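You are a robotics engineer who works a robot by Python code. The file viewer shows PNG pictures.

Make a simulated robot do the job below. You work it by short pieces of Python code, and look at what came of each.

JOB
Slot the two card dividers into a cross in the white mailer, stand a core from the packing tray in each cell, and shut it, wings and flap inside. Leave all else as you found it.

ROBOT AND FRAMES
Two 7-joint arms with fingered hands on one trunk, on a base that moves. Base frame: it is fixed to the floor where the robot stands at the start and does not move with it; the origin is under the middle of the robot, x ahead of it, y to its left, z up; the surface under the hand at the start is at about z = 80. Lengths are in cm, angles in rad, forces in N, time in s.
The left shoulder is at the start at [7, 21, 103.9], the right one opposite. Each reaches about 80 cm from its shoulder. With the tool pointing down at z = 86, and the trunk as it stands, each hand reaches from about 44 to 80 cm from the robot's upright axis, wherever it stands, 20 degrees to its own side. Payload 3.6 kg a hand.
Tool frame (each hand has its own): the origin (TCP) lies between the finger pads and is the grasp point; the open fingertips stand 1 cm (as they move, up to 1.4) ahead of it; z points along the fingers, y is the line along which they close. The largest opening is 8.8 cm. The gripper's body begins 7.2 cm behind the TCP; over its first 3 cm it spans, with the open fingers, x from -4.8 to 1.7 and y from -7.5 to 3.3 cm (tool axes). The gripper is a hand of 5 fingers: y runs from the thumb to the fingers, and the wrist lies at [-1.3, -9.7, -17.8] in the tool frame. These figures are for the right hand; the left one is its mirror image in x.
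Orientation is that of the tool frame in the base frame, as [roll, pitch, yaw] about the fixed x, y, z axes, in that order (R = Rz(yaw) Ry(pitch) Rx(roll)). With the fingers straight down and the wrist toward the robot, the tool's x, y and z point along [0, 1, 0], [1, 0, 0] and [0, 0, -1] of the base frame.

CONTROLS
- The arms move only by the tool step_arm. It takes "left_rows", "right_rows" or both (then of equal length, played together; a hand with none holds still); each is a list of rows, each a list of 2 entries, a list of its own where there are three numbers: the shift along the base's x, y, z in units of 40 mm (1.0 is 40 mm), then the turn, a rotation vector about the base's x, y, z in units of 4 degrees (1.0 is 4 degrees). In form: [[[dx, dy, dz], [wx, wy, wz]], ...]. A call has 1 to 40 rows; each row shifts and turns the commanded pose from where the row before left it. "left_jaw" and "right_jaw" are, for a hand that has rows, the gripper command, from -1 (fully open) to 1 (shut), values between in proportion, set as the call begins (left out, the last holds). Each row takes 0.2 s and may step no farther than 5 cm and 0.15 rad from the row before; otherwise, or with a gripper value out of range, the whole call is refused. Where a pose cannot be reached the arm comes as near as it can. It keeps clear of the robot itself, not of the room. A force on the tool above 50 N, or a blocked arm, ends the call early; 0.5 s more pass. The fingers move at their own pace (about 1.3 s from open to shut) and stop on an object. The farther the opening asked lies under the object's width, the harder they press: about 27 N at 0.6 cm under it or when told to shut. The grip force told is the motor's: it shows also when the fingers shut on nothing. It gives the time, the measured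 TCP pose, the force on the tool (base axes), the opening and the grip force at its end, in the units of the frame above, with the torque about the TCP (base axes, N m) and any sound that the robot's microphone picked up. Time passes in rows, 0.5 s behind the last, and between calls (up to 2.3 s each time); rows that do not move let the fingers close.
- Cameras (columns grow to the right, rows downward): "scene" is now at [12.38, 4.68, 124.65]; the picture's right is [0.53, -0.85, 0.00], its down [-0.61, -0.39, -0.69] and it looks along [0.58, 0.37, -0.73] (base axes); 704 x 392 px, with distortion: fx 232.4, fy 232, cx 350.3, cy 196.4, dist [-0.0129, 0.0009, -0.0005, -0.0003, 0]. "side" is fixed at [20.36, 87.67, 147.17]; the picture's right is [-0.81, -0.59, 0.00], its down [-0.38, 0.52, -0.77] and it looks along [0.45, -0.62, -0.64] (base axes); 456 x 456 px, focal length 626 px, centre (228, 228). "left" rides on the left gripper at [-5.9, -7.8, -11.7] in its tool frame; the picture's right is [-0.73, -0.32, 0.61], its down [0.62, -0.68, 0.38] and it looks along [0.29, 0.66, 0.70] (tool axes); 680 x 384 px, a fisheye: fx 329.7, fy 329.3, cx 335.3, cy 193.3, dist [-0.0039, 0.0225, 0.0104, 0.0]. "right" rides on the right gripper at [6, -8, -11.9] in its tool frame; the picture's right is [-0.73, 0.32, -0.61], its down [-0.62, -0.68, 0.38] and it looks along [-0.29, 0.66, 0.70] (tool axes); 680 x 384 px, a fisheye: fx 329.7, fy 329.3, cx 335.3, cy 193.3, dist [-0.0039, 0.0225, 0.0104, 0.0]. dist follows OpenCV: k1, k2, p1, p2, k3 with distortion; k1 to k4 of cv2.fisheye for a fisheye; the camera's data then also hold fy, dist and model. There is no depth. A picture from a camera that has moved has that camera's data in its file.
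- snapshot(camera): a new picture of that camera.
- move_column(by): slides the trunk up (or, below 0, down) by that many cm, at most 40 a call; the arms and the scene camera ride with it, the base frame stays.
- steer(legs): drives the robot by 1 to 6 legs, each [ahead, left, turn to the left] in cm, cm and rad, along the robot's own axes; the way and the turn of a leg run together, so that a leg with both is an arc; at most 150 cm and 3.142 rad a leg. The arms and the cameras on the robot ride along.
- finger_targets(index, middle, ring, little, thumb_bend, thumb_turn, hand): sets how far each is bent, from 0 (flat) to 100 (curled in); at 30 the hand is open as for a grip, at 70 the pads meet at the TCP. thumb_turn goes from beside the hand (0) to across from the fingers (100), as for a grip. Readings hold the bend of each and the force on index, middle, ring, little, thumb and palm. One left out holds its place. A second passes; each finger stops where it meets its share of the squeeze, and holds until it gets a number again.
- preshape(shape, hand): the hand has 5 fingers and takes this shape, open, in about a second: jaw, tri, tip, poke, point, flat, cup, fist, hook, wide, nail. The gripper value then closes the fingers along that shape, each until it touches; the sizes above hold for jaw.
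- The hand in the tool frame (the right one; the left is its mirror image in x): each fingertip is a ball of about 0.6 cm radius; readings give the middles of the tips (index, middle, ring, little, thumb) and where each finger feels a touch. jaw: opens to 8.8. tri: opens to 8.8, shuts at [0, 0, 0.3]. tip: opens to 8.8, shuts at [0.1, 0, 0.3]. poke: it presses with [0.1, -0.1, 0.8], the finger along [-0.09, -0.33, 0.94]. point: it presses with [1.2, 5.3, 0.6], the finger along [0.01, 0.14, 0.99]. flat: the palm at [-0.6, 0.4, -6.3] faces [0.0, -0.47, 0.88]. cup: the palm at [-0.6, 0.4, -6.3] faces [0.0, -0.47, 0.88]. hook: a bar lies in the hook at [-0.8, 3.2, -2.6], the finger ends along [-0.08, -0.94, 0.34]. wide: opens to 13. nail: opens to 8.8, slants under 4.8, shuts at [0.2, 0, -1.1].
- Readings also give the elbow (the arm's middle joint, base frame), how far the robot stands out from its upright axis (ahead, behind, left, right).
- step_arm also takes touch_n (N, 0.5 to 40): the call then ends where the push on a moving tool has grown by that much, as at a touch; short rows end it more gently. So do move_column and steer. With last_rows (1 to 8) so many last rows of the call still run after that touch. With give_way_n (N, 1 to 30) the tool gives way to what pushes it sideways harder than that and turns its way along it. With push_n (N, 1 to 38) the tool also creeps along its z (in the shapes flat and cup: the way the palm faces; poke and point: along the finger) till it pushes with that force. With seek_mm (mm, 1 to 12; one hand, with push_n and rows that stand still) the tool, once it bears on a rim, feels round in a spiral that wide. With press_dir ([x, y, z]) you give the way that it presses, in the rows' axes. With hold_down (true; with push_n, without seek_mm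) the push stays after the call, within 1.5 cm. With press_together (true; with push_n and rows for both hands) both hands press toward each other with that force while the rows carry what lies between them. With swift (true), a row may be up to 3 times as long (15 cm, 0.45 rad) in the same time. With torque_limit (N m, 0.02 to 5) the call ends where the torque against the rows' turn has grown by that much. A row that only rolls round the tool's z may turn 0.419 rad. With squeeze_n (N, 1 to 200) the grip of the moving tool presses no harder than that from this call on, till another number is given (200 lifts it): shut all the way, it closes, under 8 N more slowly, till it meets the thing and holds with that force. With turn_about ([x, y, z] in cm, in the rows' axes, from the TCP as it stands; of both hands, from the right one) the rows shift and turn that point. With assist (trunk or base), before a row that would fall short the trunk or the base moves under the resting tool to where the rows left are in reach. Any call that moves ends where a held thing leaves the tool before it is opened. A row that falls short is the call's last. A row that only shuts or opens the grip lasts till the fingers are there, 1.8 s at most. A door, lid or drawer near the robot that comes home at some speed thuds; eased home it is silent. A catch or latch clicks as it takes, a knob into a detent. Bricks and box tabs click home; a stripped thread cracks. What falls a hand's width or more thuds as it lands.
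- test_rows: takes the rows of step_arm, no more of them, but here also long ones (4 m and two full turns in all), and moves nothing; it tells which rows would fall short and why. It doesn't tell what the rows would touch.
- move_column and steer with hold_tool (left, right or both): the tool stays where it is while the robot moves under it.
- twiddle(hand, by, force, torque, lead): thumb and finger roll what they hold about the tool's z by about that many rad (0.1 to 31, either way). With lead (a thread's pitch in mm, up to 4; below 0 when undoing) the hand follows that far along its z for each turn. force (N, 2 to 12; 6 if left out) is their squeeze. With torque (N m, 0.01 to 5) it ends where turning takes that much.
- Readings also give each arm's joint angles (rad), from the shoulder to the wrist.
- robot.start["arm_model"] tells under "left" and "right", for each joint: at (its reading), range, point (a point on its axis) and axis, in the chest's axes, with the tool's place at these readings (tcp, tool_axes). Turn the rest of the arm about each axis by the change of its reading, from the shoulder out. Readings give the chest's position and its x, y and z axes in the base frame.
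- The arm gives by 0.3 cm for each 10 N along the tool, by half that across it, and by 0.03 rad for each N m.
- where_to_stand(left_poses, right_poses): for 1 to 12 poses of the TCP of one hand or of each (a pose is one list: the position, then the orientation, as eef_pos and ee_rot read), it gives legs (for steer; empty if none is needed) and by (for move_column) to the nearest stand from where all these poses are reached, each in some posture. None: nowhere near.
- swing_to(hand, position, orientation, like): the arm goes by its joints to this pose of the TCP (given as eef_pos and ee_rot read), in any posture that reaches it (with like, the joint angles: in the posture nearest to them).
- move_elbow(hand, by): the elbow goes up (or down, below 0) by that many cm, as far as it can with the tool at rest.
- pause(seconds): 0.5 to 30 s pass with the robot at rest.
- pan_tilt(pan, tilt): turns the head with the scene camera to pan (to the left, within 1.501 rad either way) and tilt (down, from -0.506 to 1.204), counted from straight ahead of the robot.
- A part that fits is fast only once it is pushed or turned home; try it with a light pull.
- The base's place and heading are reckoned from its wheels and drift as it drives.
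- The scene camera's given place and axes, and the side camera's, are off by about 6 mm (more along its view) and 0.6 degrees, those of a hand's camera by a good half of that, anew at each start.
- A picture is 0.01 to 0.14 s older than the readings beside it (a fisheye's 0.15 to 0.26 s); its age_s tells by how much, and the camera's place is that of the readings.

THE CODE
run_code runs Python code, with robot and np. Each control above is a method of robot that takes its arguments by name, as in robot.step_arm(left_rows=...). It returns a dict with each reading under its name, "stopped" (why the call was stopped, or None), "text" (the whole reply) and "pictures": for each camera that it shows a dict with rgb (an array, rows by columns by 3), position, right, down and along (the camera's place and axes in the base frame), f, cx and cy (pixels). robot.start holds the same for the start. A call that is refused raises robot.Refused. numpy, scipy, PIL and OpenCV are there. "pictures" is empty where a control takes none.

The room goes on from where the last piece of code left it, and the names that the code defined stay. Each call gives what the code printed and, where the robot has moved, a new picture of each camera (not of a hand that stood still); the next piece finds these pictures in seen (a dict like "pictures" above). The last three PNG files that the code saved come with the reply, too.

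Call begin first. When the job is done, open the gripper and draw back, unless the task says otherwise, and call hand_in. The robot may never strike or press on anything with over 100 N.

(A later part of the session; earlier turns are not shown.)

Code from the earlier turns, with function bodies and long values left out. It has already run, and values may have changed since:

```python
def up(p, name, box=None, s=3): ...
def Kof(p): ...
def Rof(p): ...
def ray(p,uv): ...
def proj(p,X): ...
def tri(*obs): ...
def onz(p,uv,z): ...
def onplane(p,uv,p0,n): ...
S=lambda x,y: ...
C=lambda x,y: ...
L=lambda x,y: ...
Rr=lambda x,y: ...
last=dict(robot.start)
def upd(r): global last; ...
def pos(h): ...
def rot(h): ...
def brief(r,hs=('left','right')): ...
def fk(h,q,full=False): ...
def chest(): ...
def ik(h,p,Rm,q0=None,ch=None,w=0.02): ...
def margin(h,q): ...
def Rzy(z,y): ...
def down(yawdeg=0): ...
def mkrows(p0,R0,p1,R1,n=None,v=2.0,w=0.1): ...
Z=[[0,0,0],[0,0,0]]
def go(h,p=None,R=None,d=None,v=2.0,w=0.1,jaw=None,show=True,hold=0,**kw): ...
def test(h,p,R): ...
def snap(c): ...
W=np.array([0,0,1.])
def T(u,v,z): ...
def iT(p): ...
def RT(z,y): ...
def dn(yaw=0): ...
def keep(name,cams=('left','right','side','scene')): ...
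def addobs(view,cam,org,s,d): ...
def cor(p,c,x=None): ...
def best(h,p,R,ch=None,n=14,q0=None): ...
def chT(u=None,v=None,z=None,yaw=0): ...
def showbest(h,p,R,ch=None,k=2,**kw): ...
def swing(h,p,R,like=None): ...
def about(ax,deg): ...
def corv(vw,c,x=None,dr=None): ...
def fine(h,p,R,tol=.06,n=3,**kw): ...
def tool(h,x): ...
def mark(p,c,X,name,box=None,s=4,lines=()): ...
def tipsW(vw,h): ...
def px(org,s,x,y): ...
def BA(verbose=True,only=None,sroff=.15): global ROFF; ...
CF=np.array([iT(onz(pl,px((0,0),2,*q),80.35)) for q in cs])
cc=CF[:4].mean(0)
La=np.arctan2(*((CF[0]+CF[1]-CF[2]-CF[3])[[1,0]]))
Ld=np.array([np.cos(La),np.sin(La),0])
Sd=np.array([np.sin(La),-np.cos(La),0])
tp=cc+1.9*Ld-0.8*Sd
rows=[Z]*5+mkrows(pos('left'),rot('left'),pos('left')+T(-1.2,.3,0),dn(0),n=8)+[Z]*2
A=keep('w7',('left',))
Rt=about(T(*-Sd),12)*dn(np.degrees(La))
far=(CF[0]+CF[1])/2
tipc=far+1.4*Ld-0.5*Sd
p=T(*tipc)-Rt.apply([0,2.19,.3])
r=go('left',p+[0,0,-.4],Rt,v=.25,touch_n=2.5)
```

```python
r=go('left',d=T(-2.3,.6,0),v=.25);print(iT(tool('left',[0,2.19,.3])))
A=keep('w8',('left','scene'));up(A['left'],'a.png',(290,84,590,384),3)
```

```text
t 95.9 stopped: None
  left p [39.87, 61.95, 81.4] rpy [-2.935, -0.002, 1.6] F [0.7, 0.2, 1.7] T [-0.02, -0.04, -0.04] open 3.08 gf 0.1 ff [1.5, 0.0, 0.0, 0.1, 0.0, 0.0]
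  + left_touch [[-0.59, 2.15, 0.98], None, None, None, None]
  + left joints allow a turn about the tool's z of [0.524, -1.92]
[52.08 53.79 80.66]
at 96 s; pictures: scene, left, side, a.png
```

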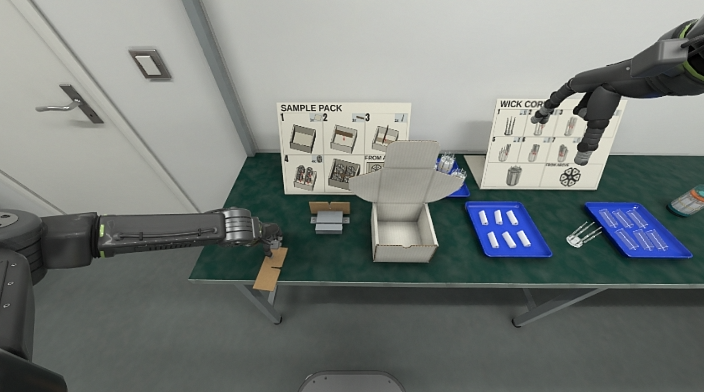

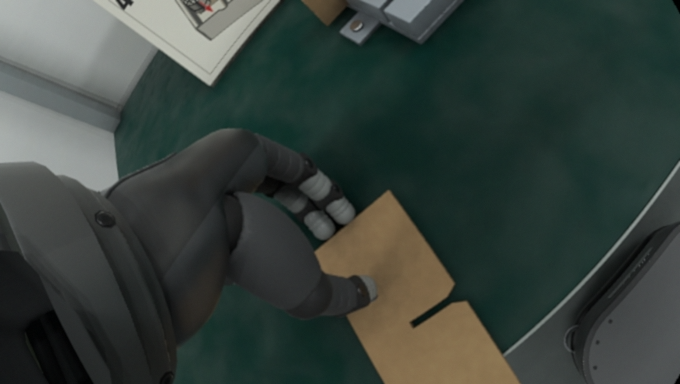

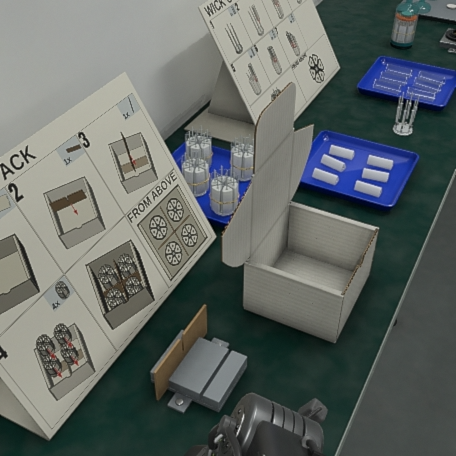

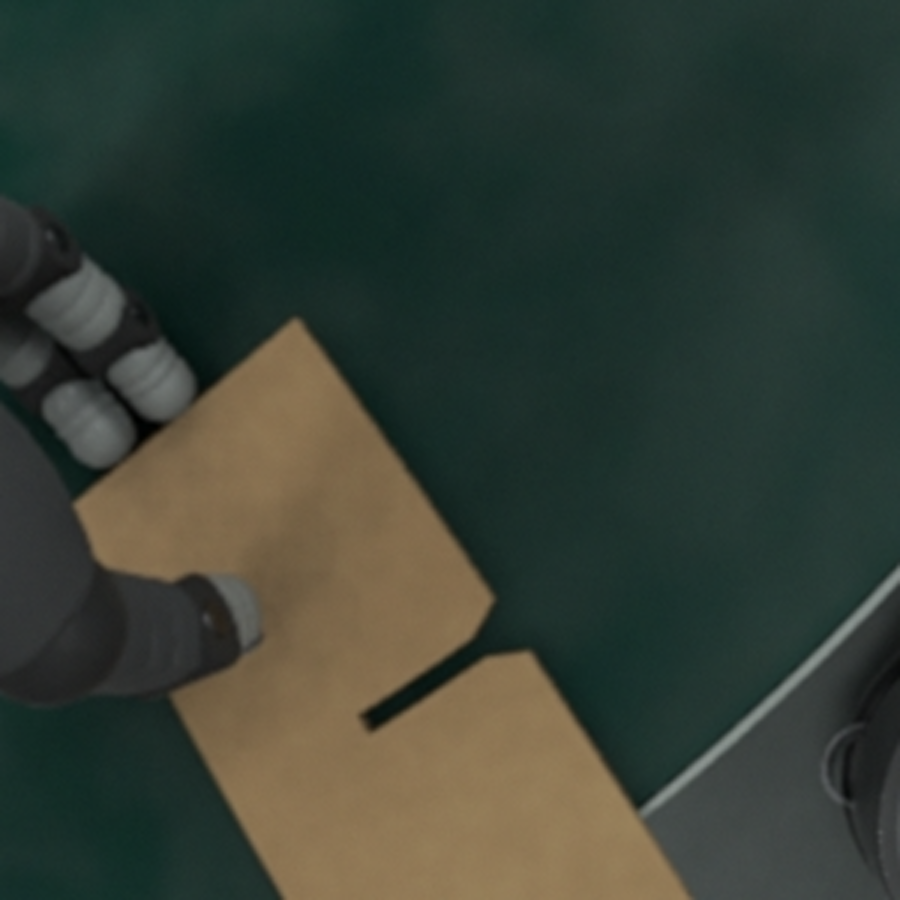

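```python
pl=cor(A['left'],'left')
f=lambda x,y:iT(onz(pl,px((290,84),3,x,y),80.35))
print(f(297,317),f(73,505),f(365,724),f(495,598),f(530,650),iT(onz(pl,px((290,84),3,645,820),80.05)))
r=go('left',d=T(-1.3,.5,0),R=about(W,5)*rot('left'),v=.25);print(iT(tool('left',[0,2.19,.3])))
go('left',d=T(.5,0,0),show=False)
go('left',d=T(0,0,3),show=False)
go('left',T(45,61,93),dn(-10))
A=keep('w9',('left','scene'));up(A['left'],'a.png',(340,84,680,384),4)
```

```text
[51.24 50.41 80.35] [51.91 55.74 80.35] [45.5  53.92 80.35] [45.61 51.12 80.35] [44.67 51.24 80.35] [41.58 51.65 80.05]
t 97.7 stopped: None
  left p [38.54, 62.21, 81.31] rpy [-2.937, -0.002, 1.688] F [0.4, -0.1, 0.9] T [-0.01, -0.03, 0.01] open 3.08 gf 0.0 ff [1.0, 0.1, 0.0, 0.0, 0.0, 0.0]
  + left_touch [[-0.63, 2.21, 0.97], None, None, None, None]
  + left joints allow a turn about the tool's z of [0.524, -2.094]
[50.84 54.45 80.57]
t 100.9 stopped: None
  left p [33.87, 67.73, 92.97] rpy [-3.14, 0.004, 1.568] F [1.0, -0.2, 1.1] T [-0.02, 0.02, 0.01] open 3.16 gf 0.0 ff [0.0, 0.0, 0.0, 0.0, 0.0, 0.0]
  + left joints allow a turn about the tool's z of [2.793, -0.698]
at 101 s; pictures: scene, left, side, a.png
```

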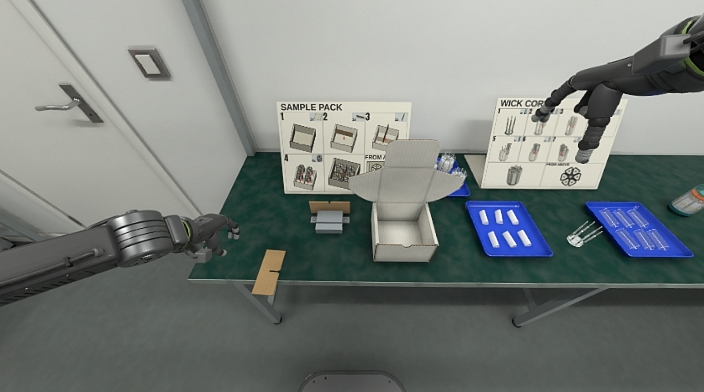

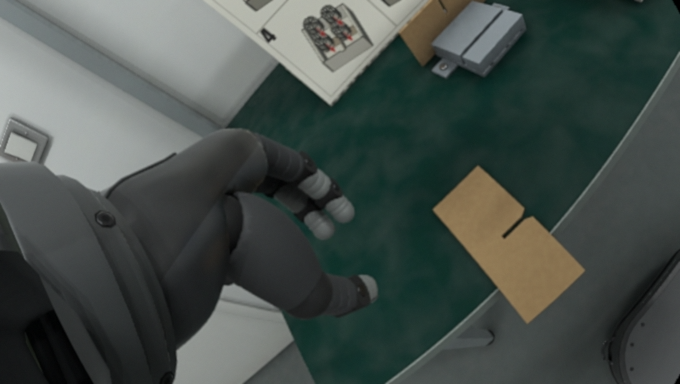

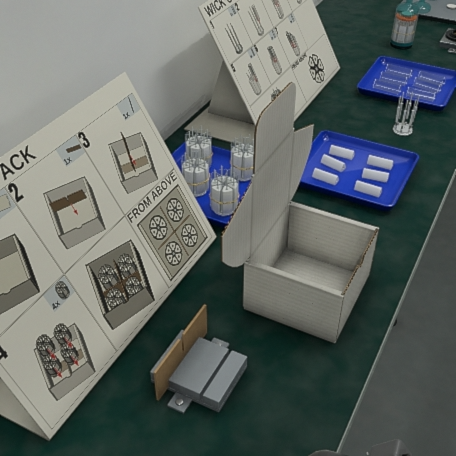

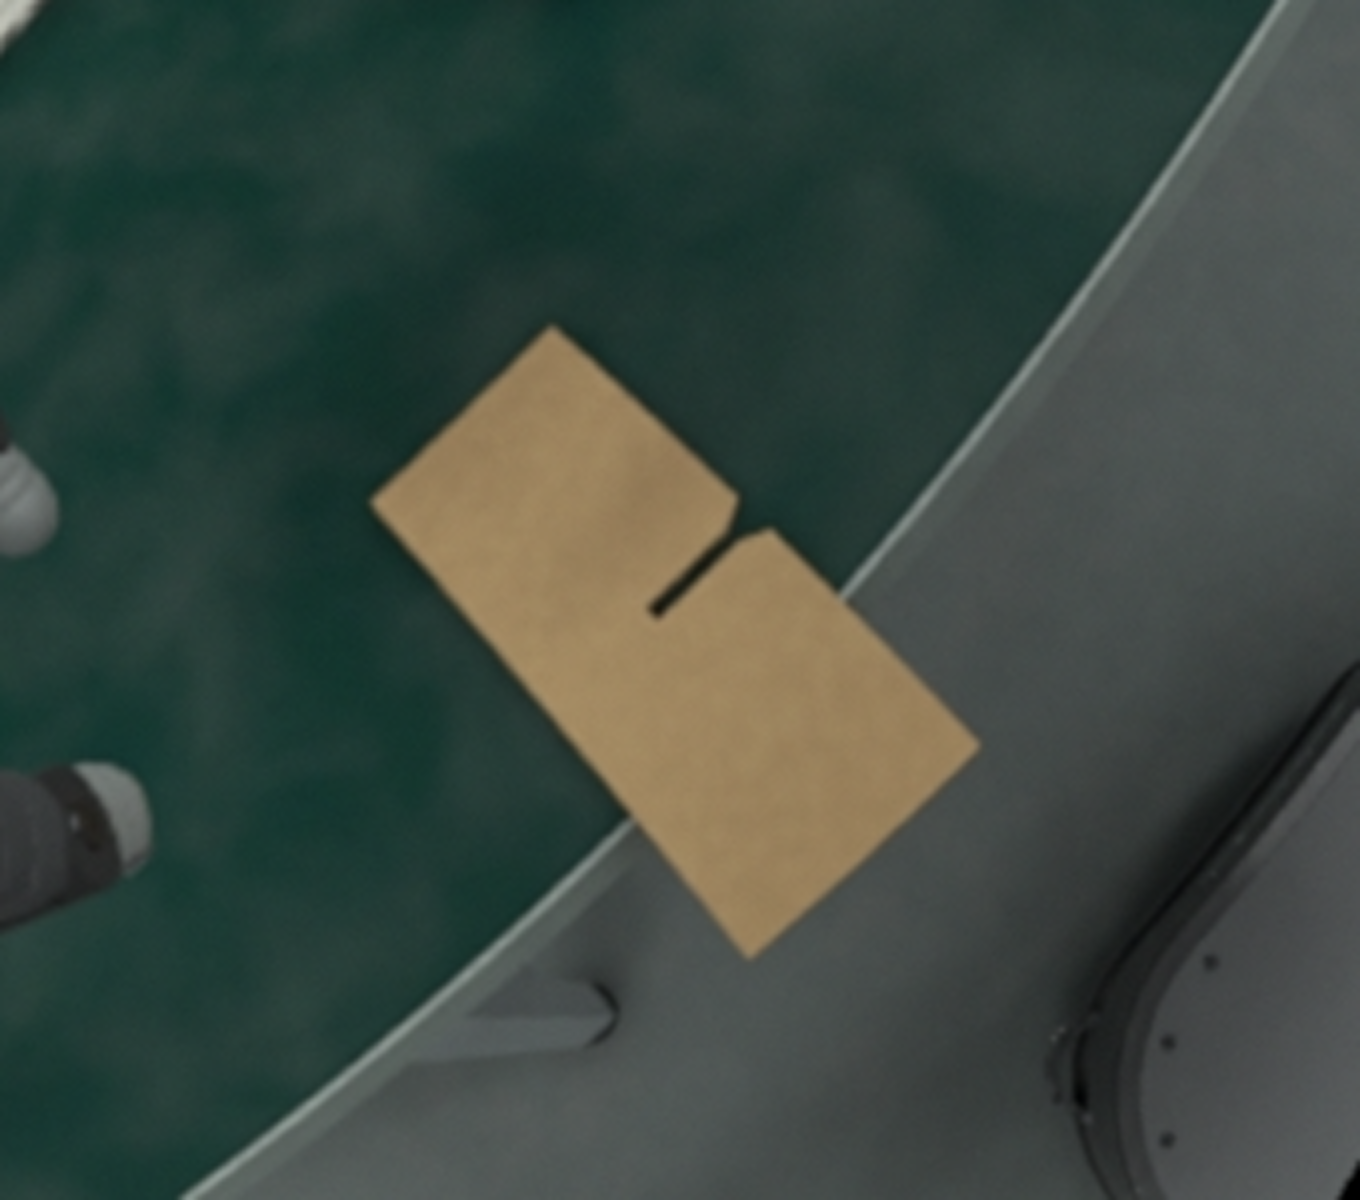

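```python
pl=cor(A['left'],'left')
f=lambda x,y,z=80.35:iT(onz(pl,px((340,84),4,x,y),z))
CF=np.array([f(370,501),f(552,324),f(981,746),f(750,961)]);print(CF,f(652,613))
cc=CF.mean(0);La=np.arctan2(*((CF[0]+CF[1]-CF[2]-CF[3])[[1,0]]));print(cc,np.degrees(La))
Ld=np.array([np.cos(La),np.sin(La),0]);Sd=np.array([np.sin(La),-np.cos(La),0])
print('edge',f(845,602,80.05),f(634,825,80.05),f(200,1195,80.05))
a=np.radians(28);ap=np.cos(a)*Ld+np.sin(a)*Sd
Rp=RT(ap,(0,0,1));gp=cc-3.9*Ld-0.5*Sd;print('tips',gp)
Pp=T(gp[0],gp[1],80.2)-Rp.apply([0,0,.3])
for z in (100,104,108):
    print(z);showbest('left',Pp,Rp,chT(z=z),n=8,k=2);showbest('left',Pp-Rp.apply([0,0,5]),Rp,chT(z=z),n=8,k=1);showbest('left',Pp+T(6,0,16),Rp,chT(z=z),n=8,k=1)
print(last['left_joint angles'])
```

```text
[[50.65 56.49 80.35]
 [50.23 50.96 80.35]
 [37.77 51.95 80.35]
 [38.16 57.44 80.35]] [44.21 54.23 80.35]
[44.2  54.21 80.35] -4.446520313838261
edge [41.52 51.58 80.05] [41.61 57.31 80.05] [41.74 68.78 80.05]
tips [40.35 55.01 80.35]
100
   m 0.44 [-0.59  0.27  0.27  2.07 -0.29  0.92  0.89] elbow [-3.01 61.84 74.14]
   m 0.44 [-0.66  0.76 -0.01  2.07  0.39  0.94  0.24] elbow [-0.4  73.97 80.77]
   m 0.38 [-0.73  0.27  0.38  2.09 -0.24  1.03  0.91] elbow [-6.4  62.01 76.35]
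   m 0.14 [ 1.51  1.62 -2.07  2.37  1.39  1.06 -0.28] elbow [11.95 83.59 98.64]
104
   m 0.42 [-0.6   0.47  0.09  1.93  0.    0.99  0.56] elbow [-1.91 67.04 79.96]
   m 0.28 [-0.48  0.02  0.41  1.93  2.55 -1.14 -2.04] elbow [-0.8  54.59 75.64]
   m 0.31 [-0.72  0.38  0.25  1.95 -0.09  1.11  0.7 ] elbow [-5.53 65.   81.09]
   m 0.23 [-0.32  0.33  0.34  2.29 -0.61  0.54  1.39] elbow [ 4.57 63.62 75.91]
108
   m 0.31 [-0.54  0.46  0.02  1.77  0.    1.1   0.52] elbow [-0.65 66.63 83.1 ]
   m 0.18 [-0.45  0.03  0.39  1.77  2.58 -1.23 -2.14] elbow [ 0.07 54.84 79.31]
   m 0.21 [-0.68  0.46  0.13  1.79 -0.01  1.2   0.57] elbow [-3.89 66.66 84.9 ]
   m 0.32 [-0.36  0.29  0.31  2.19 -0.52  0.65  1.22] elbow [ 3.45 62.6  79.82]
[1.508, 1.501, -1.918, 2.332, 0.733, -0.836, 0.979]
at 101 s; pictures: none, as the robot has not moved
```

```python
pre=Pp-Rp.apply([0,0,6])
Rh=about(Rp.apply([1,0,0]),35)*Rp;print(iT(Rh.apply([0,0,1])))
go('left',T(42,60,104),Rh,jaw=.4)
print(last['left_joint angles'],iT(last['left_elbow']))
r=upd(robot.move_column(by=-17));brief(r);print(iT(pos('left')),iT(pos('right')))
test('left',pre+[0,0,6],Rp)
```

```text
[ 0.69 -0.44 -0.57]
t 103.6 stopped: None
  left p [30.78, 66.54, 103.81] rpy [2.182, 0.002, 1.176] F [1.0, 0.0, 0.0] T [-0.01, -0.01, -0.03] open 2.58 gf 0.0 ff [0.0, 0.0, 0.1, 0.0, 0.0, 0.0]
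  + left joints allow a turn about the tool's z of [3.142, -0.349]
[2.079, 2.213, -2.461, 2.37, -0.066, 0.281, 1.087] [ -2.63  78.5  110.18]
t 106.3 stopped: None
  left p [30.74, 66.62, 87.01] rpy [2.182, 0.003, 1.176] F [0.1, 0.3, -0.7] T [0.02, 0.01, -0.02] open 2.58 gf 0.1 ff [0.0, 0.1, 0.0, 0.1, 0.0, 0.0]
  right p [44.82, 9.86, 105.17] rpy [3.141, 0.006, 1.743] F [-0.1, -0.4, -0.1] T [-0.02, -0.01, -0.02] open 8.21 gf 0.1 ff [0.0, 0.0, 0.0, 0.1, 0.1, 0.0]
[41.84 60.27 87.01] [ 45.85   1.93 105.17]
left hand would fall short: row 6 (row 6: joint 3, 6 at its end (1 is at the shoulder); short by 1.1 cm and 0.105 rad; another posture of the arm reaches the last pose; with assist the robot looks for a place from which the rows are in reach)
left fingertips at the last pose, as now bent (base frame): [[24.6, 62.7, 87.9], [25.1, 64.0, 87.9], [20.9, 67.2, 85.4], [20.8, 68.3, 85.3], [24.7, 63.5, 84.0]]
at 106 s; pictures: scene, right, left, side
```

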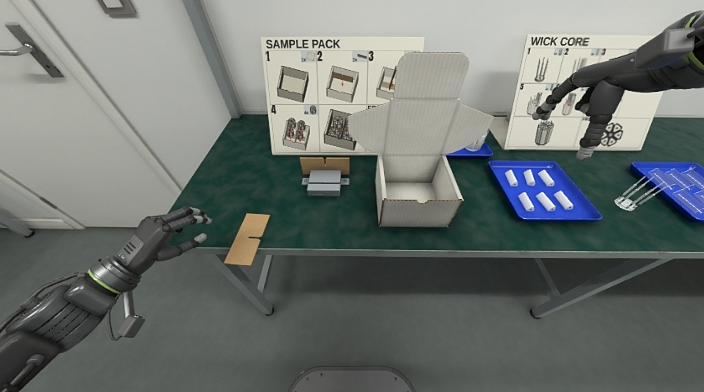

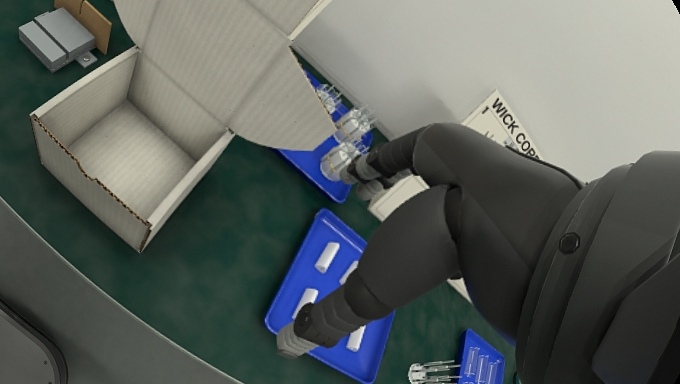

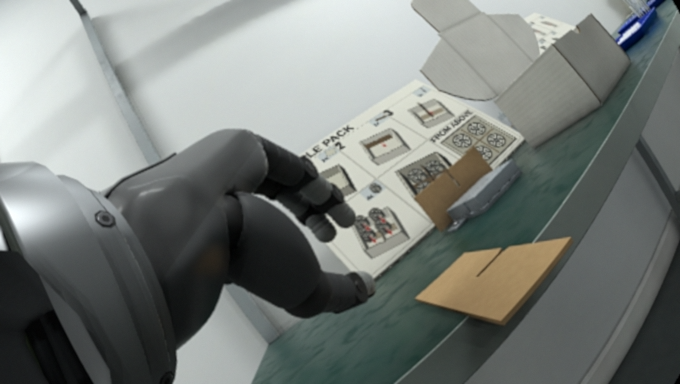

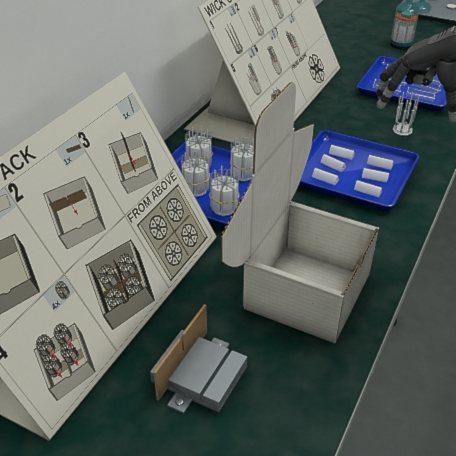

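```python
r=upd(robot.move_column(by=20))
tgt=T(36,62,106)
o=best('left',tgt,Rp,q0=[-.6,.47,.2,2.1,0,.9,.6],n=1);print(o)
swing('left',tgt,Rp,like=o[0][1])
r=upd(robot.move_column(by=-20));print(iT(pos('left')))
test('left',pre,Rp)
```

```text
[(np.float64(0.3691195413509669), array([-0.71,  0.3 ,  0.51,  2.07, -0.21,  1.04,  1.03]), array([ -5.83,  63.39, 100.32]))]
Traceback (most recent call last):
  File "code30", line 5, in <module>
    swing('left',tgt,Rp,like=o[0][1])
    ~~~~~^^^^^^^^^^^^^^^^^^^^^^^^^^^^
  File "code10", line 4, in swing
    r=upd(robot.swing_to(hand=h,position=[float(x) for x in p],orientation=R.as_euler('xyz').tolist(),**kw));brief(r,(h,));print(r[h+'_joint angles'],iT(r[h+'_elbow']));return r
          ~~~~~~~~~~~~~~^^^^^^^^^^^^^^^^^^^^^^^^^^^^^^^^^^^^^^^^^^^^^^^^^^^^^^^^^^^^^^^^^^^^^^^^^^^^^^^^^^^
Refused: it found no way there; nothing moved
at 109 s; pictures: scene, right, left, side
```

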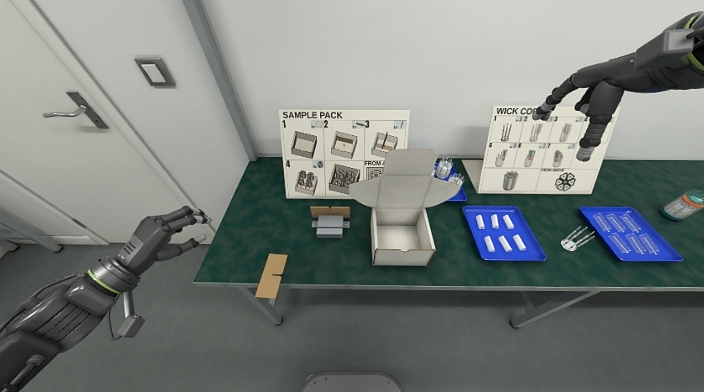

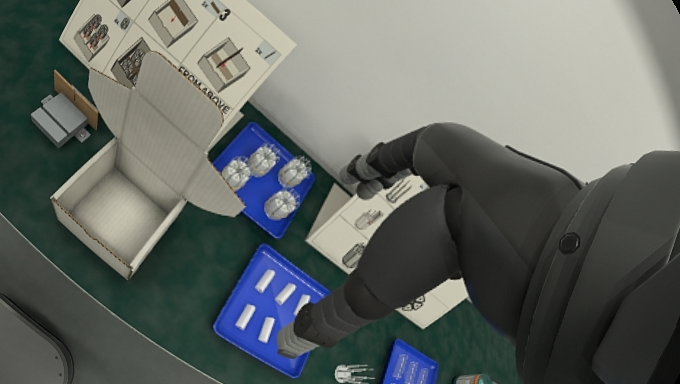

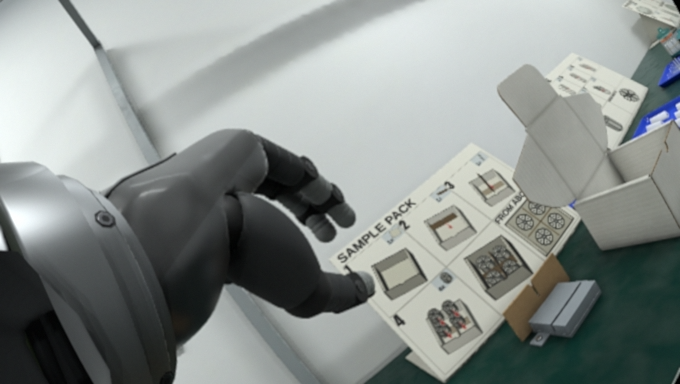

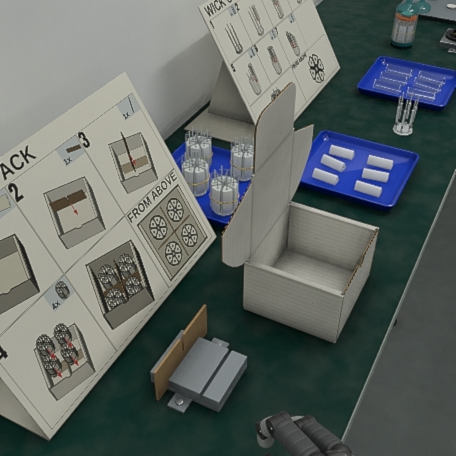

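```python
go('left',T(58,56,108),Rh);print(last['left_joint angles'],iT(last['left_elbow']))
r=upd(robot.move_elbow(hand='left',by=-20));print(r['stopped'],last['left_joint angles'],iT(last['left_elbow']))
test('left',T(36,60,104),Rp)
```

```text
t 111.6 stopped: None
  left p [47.42, 65.1, 108.1] rpy [2.178, -0.006, 1.181] F [-0.5, -0.5, -0.2] T [0.01, -0.01, 0.0] open 2.58 gf 0.1 ff [0.0, 0.1, 0.1, 0.1, 0.1, 0.0]
  + left joints allow a turn about the tool's z of [4.712, -0.873]
[1.801, 1.344, -2.293, 2.032, 1.682, 0.525, -0.272] [ 20.3   82.52 124.21]
None [0.175, 1.208, -0.412, 2.028, 1.269, 0.072, -0.126] [ 15.7   81.27 112.84]
every row is in reach
left fingertips at the last pose, as now bent (base frame): [[25.2, 64.6, 105.9], [25.7, 65.9, 105.9], [21.5, 69.1, 103.4], [21.4, 70.1, 103.3], [25.3, 65.3, 102.0]]
at 114 s; pictures: scene, left, side
```

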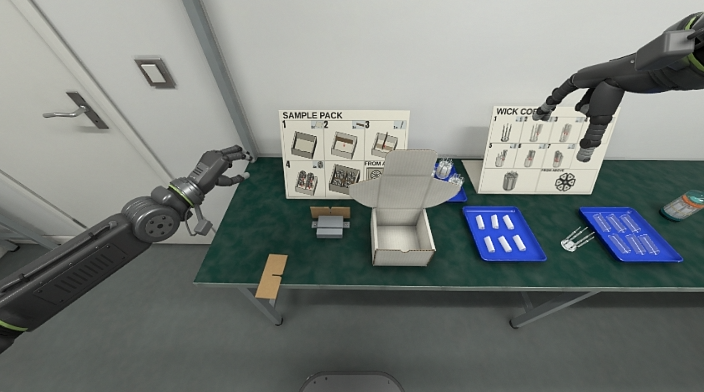

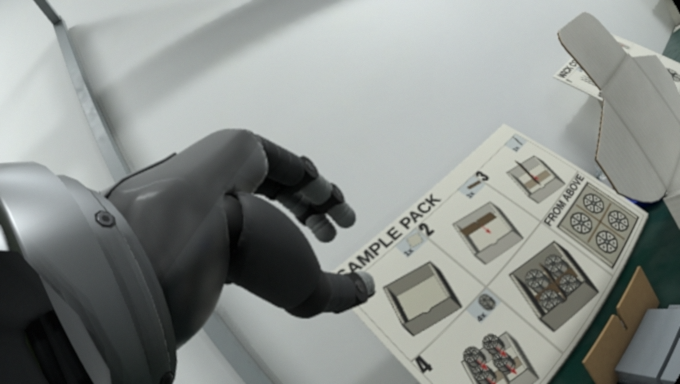

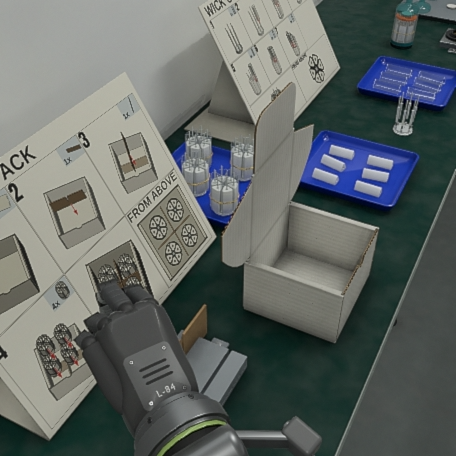

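```python
r=upd(robot.move_elbow(hand='left',by=-8));print(last['left_joint angles'],iT(last['left_elbow']))
go('left',T(35,58.5,105),Rp);print(last['left_joint angles'],iT(last['left_elbow']))
r=upd(robot.move_column(by=-20));print(iT(pos('left')),iT(pos('right')))
go('left',pre,Rp,v=1);fine('left',pre,Rp,n=2);print(last['left_joint angles'],iT(last['left_elbow']))
A=keep('w10');mark(A['left'],'left',[T(*c) for c in CF]+[T(*gp)],'a.png',(290,84,630,384),4)
test('left',Pp,Rp)
```

```text
[0.131, 1.164, -0.339, 2.032, 0.791, 0.026, 0.326] [ 15.35  80.87 111.26]
t 119.1 stopped: None
  left p [24.32, 63.53, 105.03] rpy [1.572, 0.006, 1.184] F [0.2, -0.1, 0.1] T [0.01, 0.03, 0.01] open 2.58 gf 0.0 ff [0.0, 0.0, 0.1, 0.0, 0.1, 0.0]
  + left joints allow a turn about the tool's z of [2.443, -1.222]
[-0.96, 0.85, 0.138, 2.129, 0.473, 1.114, 0.199] [ -3.7   76.52 110.23]
[35.   58.51 85.05] [ 45.73   1.85 105.15]
t 123.4 stopped: None
  left p [24.36, 63.45, 80.15] rpy [1.573, -0.001, 1.174] F [0.8, 0.1, -1.0] T [0.01, 0.0, -0.01] open 2.58 gf 0.0 ff [0.0, 0.0, 0.0, 0.0, 0.0, 0.1]
  + left joints allow a turn about the tool's z of [2.793, -1.745]
left at [35.06 58.5  80.26] err [0.02 0.11 0.06] ang [ 0.44 -0.13  0.29]
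[-0.819, 0.82, -0.023, 1.955, 0.407, 1.204, 0.213] [-2.46 75.43 87.39]
every row is in reach
left fingertips at the last pose, as now bent (base frame): [[30.0, 60.4, 82.0], [30.6, 61.7, 82.0], [26.4, 65.0, 79.5], [26.3, 66.0, 79.4], [30.1, 61.2, 78.1]]
at 124 s; pictures: scene, right, left, side, a.png
```

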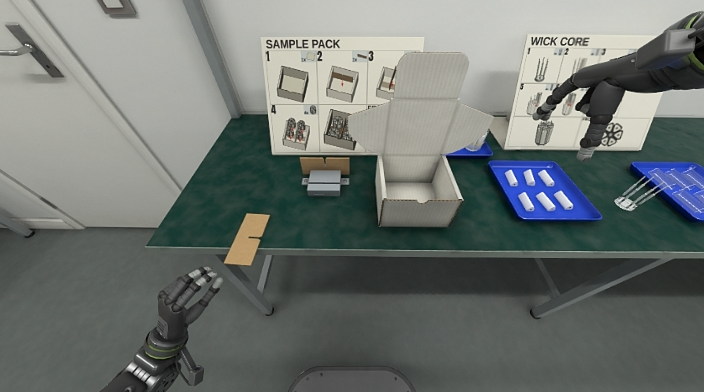

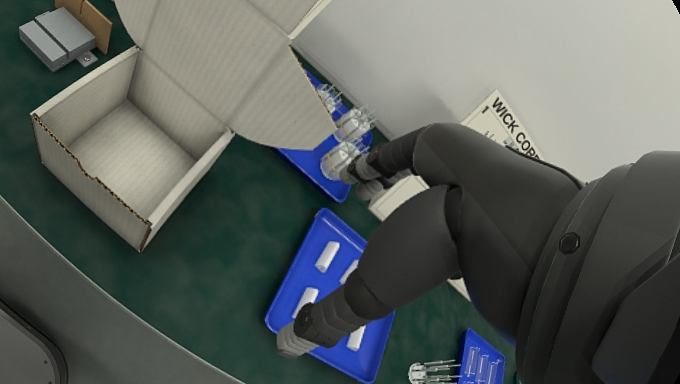

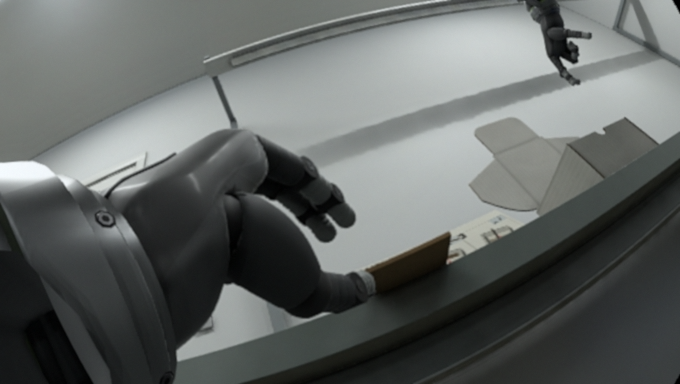

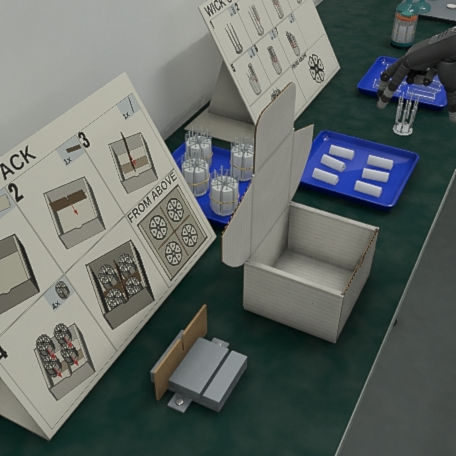

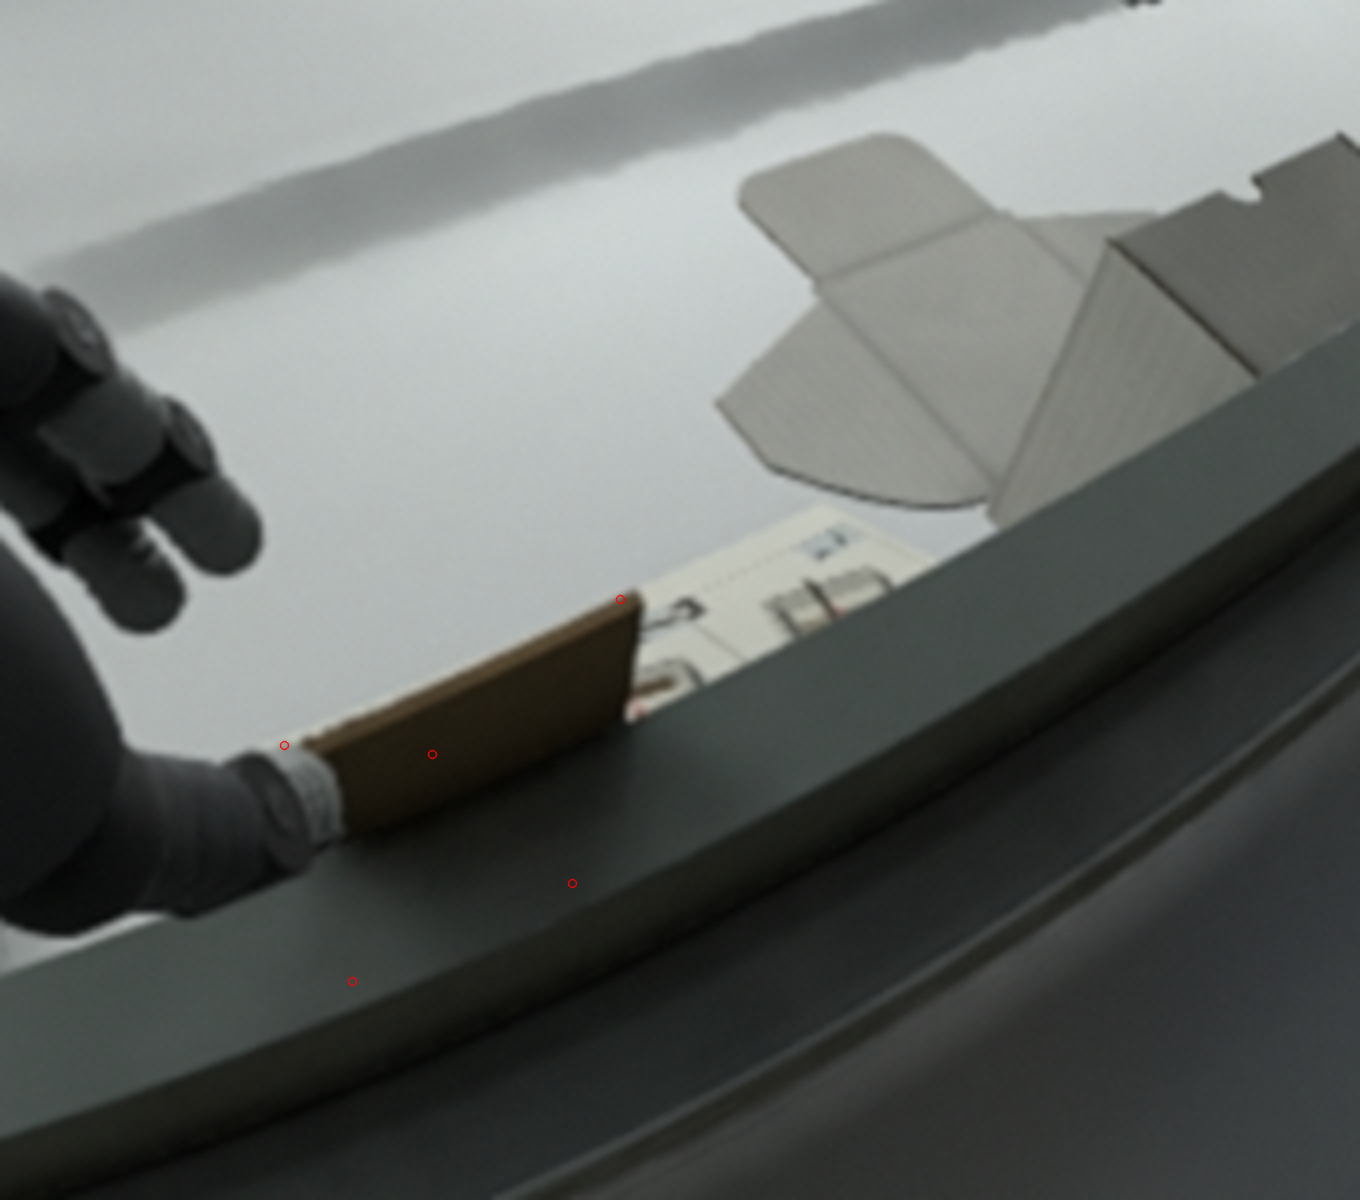

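```python
Pp2=Pp+T(0,-.3,0.05)
r=go('left',Pp2,Rp,v=.5,touch_n=2.5);print(iT(pos('left')))
A0=snap('left')
r=go('left',d=[0,0,0],jaw=1,squeeze_n=4,hold=10);print(r['left_fingertips'])
A1=snap('left')
r=upd(robot.pause(seconds=4));brief(r,('left',));print(r['left_fingertips'])
A2=snap('left')
def strip(ps,name,box,s=3):
    up(np.hstack([p['rgb'][box[1]:box[3],box[0]:box[2]] for p in ps]),name,s=s)
strip([A0,A1,A2],'a.png',(270,170,450,350),3)
```

```text
t 127.4 stopped: None
  left p [29.92, 60.86, 80.24] rpy [1.574, 0.001, 1.184] F [-0.3, -0.5, -0.1] T [0.02, -0.03, -0.01] open 2.58 gf 0.1 ff [0.0, 0.0, 0.1, 0.0, 0.0, 0.0]
  + left joints allow a turn about the tool's z of [2.618, -1.396]
[40.03 54.74 80.24]
t 130.3 stopped: None
  left p [29.91, 60.87, 80.25] rpy [1.572, 0.001, 1.181] F [-0.4, -0.7, -0.3] T [-0.02, 0.01, -0.01] open 0.0 gf 4.1 ff [3.0, 1.5, 0.0, 0.1, 4.0, 0.0]
  + left_mean force [-0.1, -0.04, 0.3]
  + left_touch [[-0.85, -0.07, 0.37], [0.85, 0.02, 0.38], None, None, [-0.01, -0.36, 0.2]]
  + right_mean force [-0.09, -0.1, 0.03]
  + left joints allow a turn about the tool's z of [2.618, -1.396]
[[-0.8, 0.38, 0.43], [0.82, 0.51, 0.31], [2.15, -0.56, -5.24], [3.1, -0.58, -5.62], [-0.03, -0.8, 0.35]]
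t 134.3 stopped: None
  left p [29.91, 60.87, 80.25] rpy [1.574, 0.002, 1.183] F [0.0, -0.5, 0.6] T [-0.02, 0.01, 0.0] open 0.0 gf 3.7 ff [3.0, 1.4, 0.0, 0.1, 4.1, 0.1]
  + left_mean force [0.03, -0.28, 0.28]
  + left_touch [[-0.79, -0.1, 0.41], [0.79, 0.1, 0.26], None, None, [0.04, -0.31, 0.18]]
  + right_mean force [0.04, 0.14, 0.14]
[[-0.8, 0.38, 0.43], [0.82, 0.51, 0.31], [2.15, -0.56, -5.24], [3.1, -0.58, -5.62], [-0.03, -0.8, 0.35]]
at 134 s; pictures: scene, left, side, a.png
```

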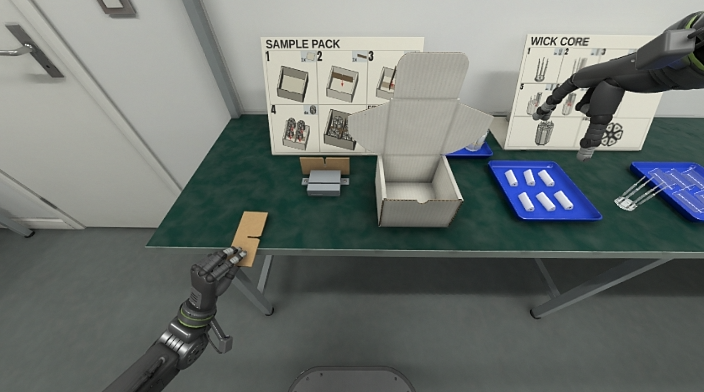

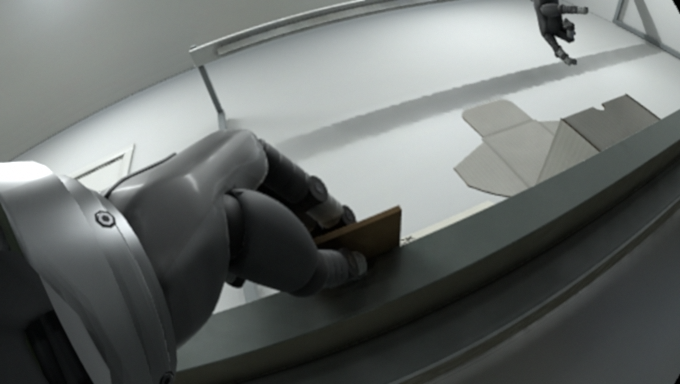

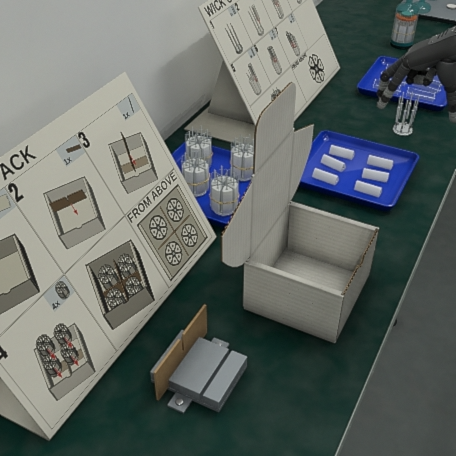

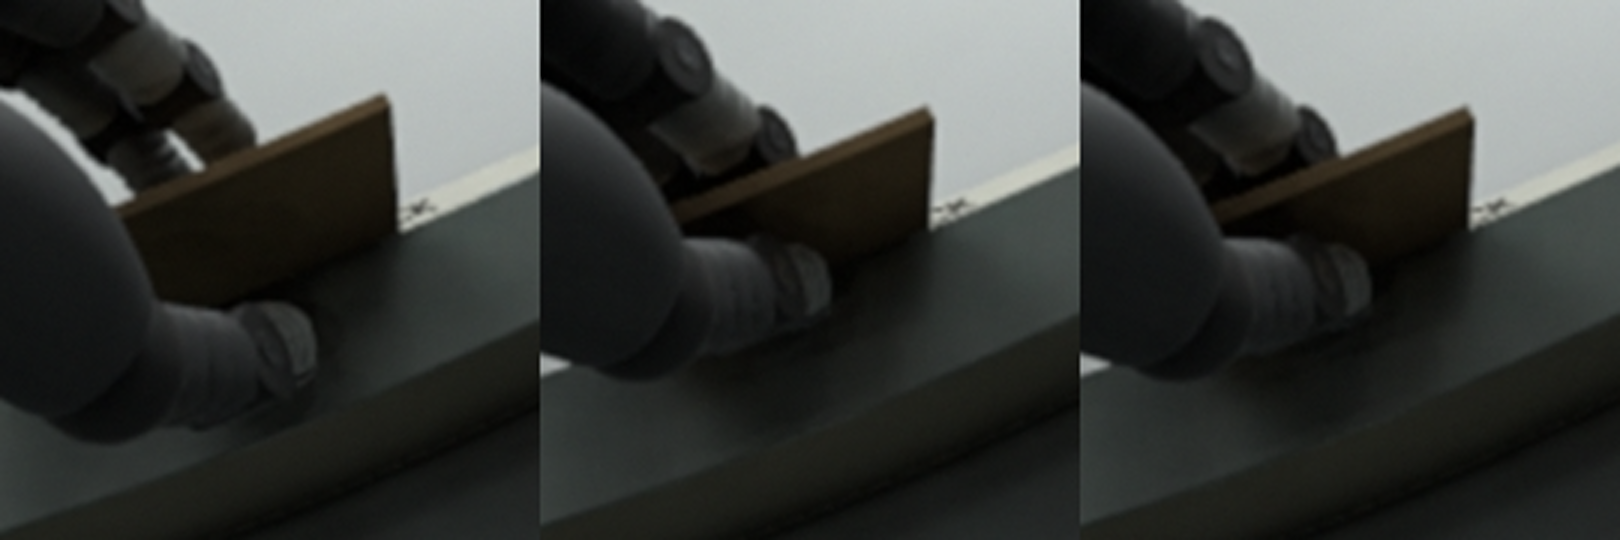

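```python
r=go('left',d=[0,0,1.5],v=.3);A0=snap('left');S0=snap('scene')
r=upd(robot.pause(seconds=3));brief(r,('left',));print(r['left_fingertips'])
A1=snap('left');S1=snap('scene')
strip([A0,A1],'a.png',(270,170,450,350),4);strip([S0,S1],'b.png',(200,190,300,290),7)
```

```text
t 135.8 stopped: None
  left p [29.93, 60.9, 81.71] rpy [1.575, 0.001, 1.182] F [0.2, -0.1, -0.1] T [-0.02, -0.03, 0.0] open 0.0 gf 4.0 ff [2.6, 1.6, 0.1, 0.0, 4.2, 0.0]
  + left_touch [[-0.73, -0.07, 0.43], [0.87, 0.06, 0.31], None, None, [0.01, -0.32, 0.27]]
  + left joints allow a turn about the tool's z of [2.618, -1.396]
t 138.8 stopped: None
  left p [29.92, 60.87, 81.69] rpy [1.573, 0.001, 1.181] F [0.4, 0.0, 0.3] T [0.03, 0.03, -0.01] open 0.0 gf 4.7 ff [2.5, 1.8, 0.1, 0.0, 4.1, 0.0]
  + left_mean force [0.08, 0.17, 0.0]
  + left_touch [[-0.64, -0.09, 0.42], [0.82, 0.12, 0.33], None, None, [0.05, -0.31, 0.32]]
  + right_mean force [-0.02, -0.16, 0.08]
[[-0.74, 0.31, 0.42], [0.82, 0.51, 0.31], [2.15, -0.56, -5.24], [3.1, -0.58, -5.62], [-0.03, -0.8, 0.35]]
at 139 s; pictures: scene, left, side, a.png, b.png
```

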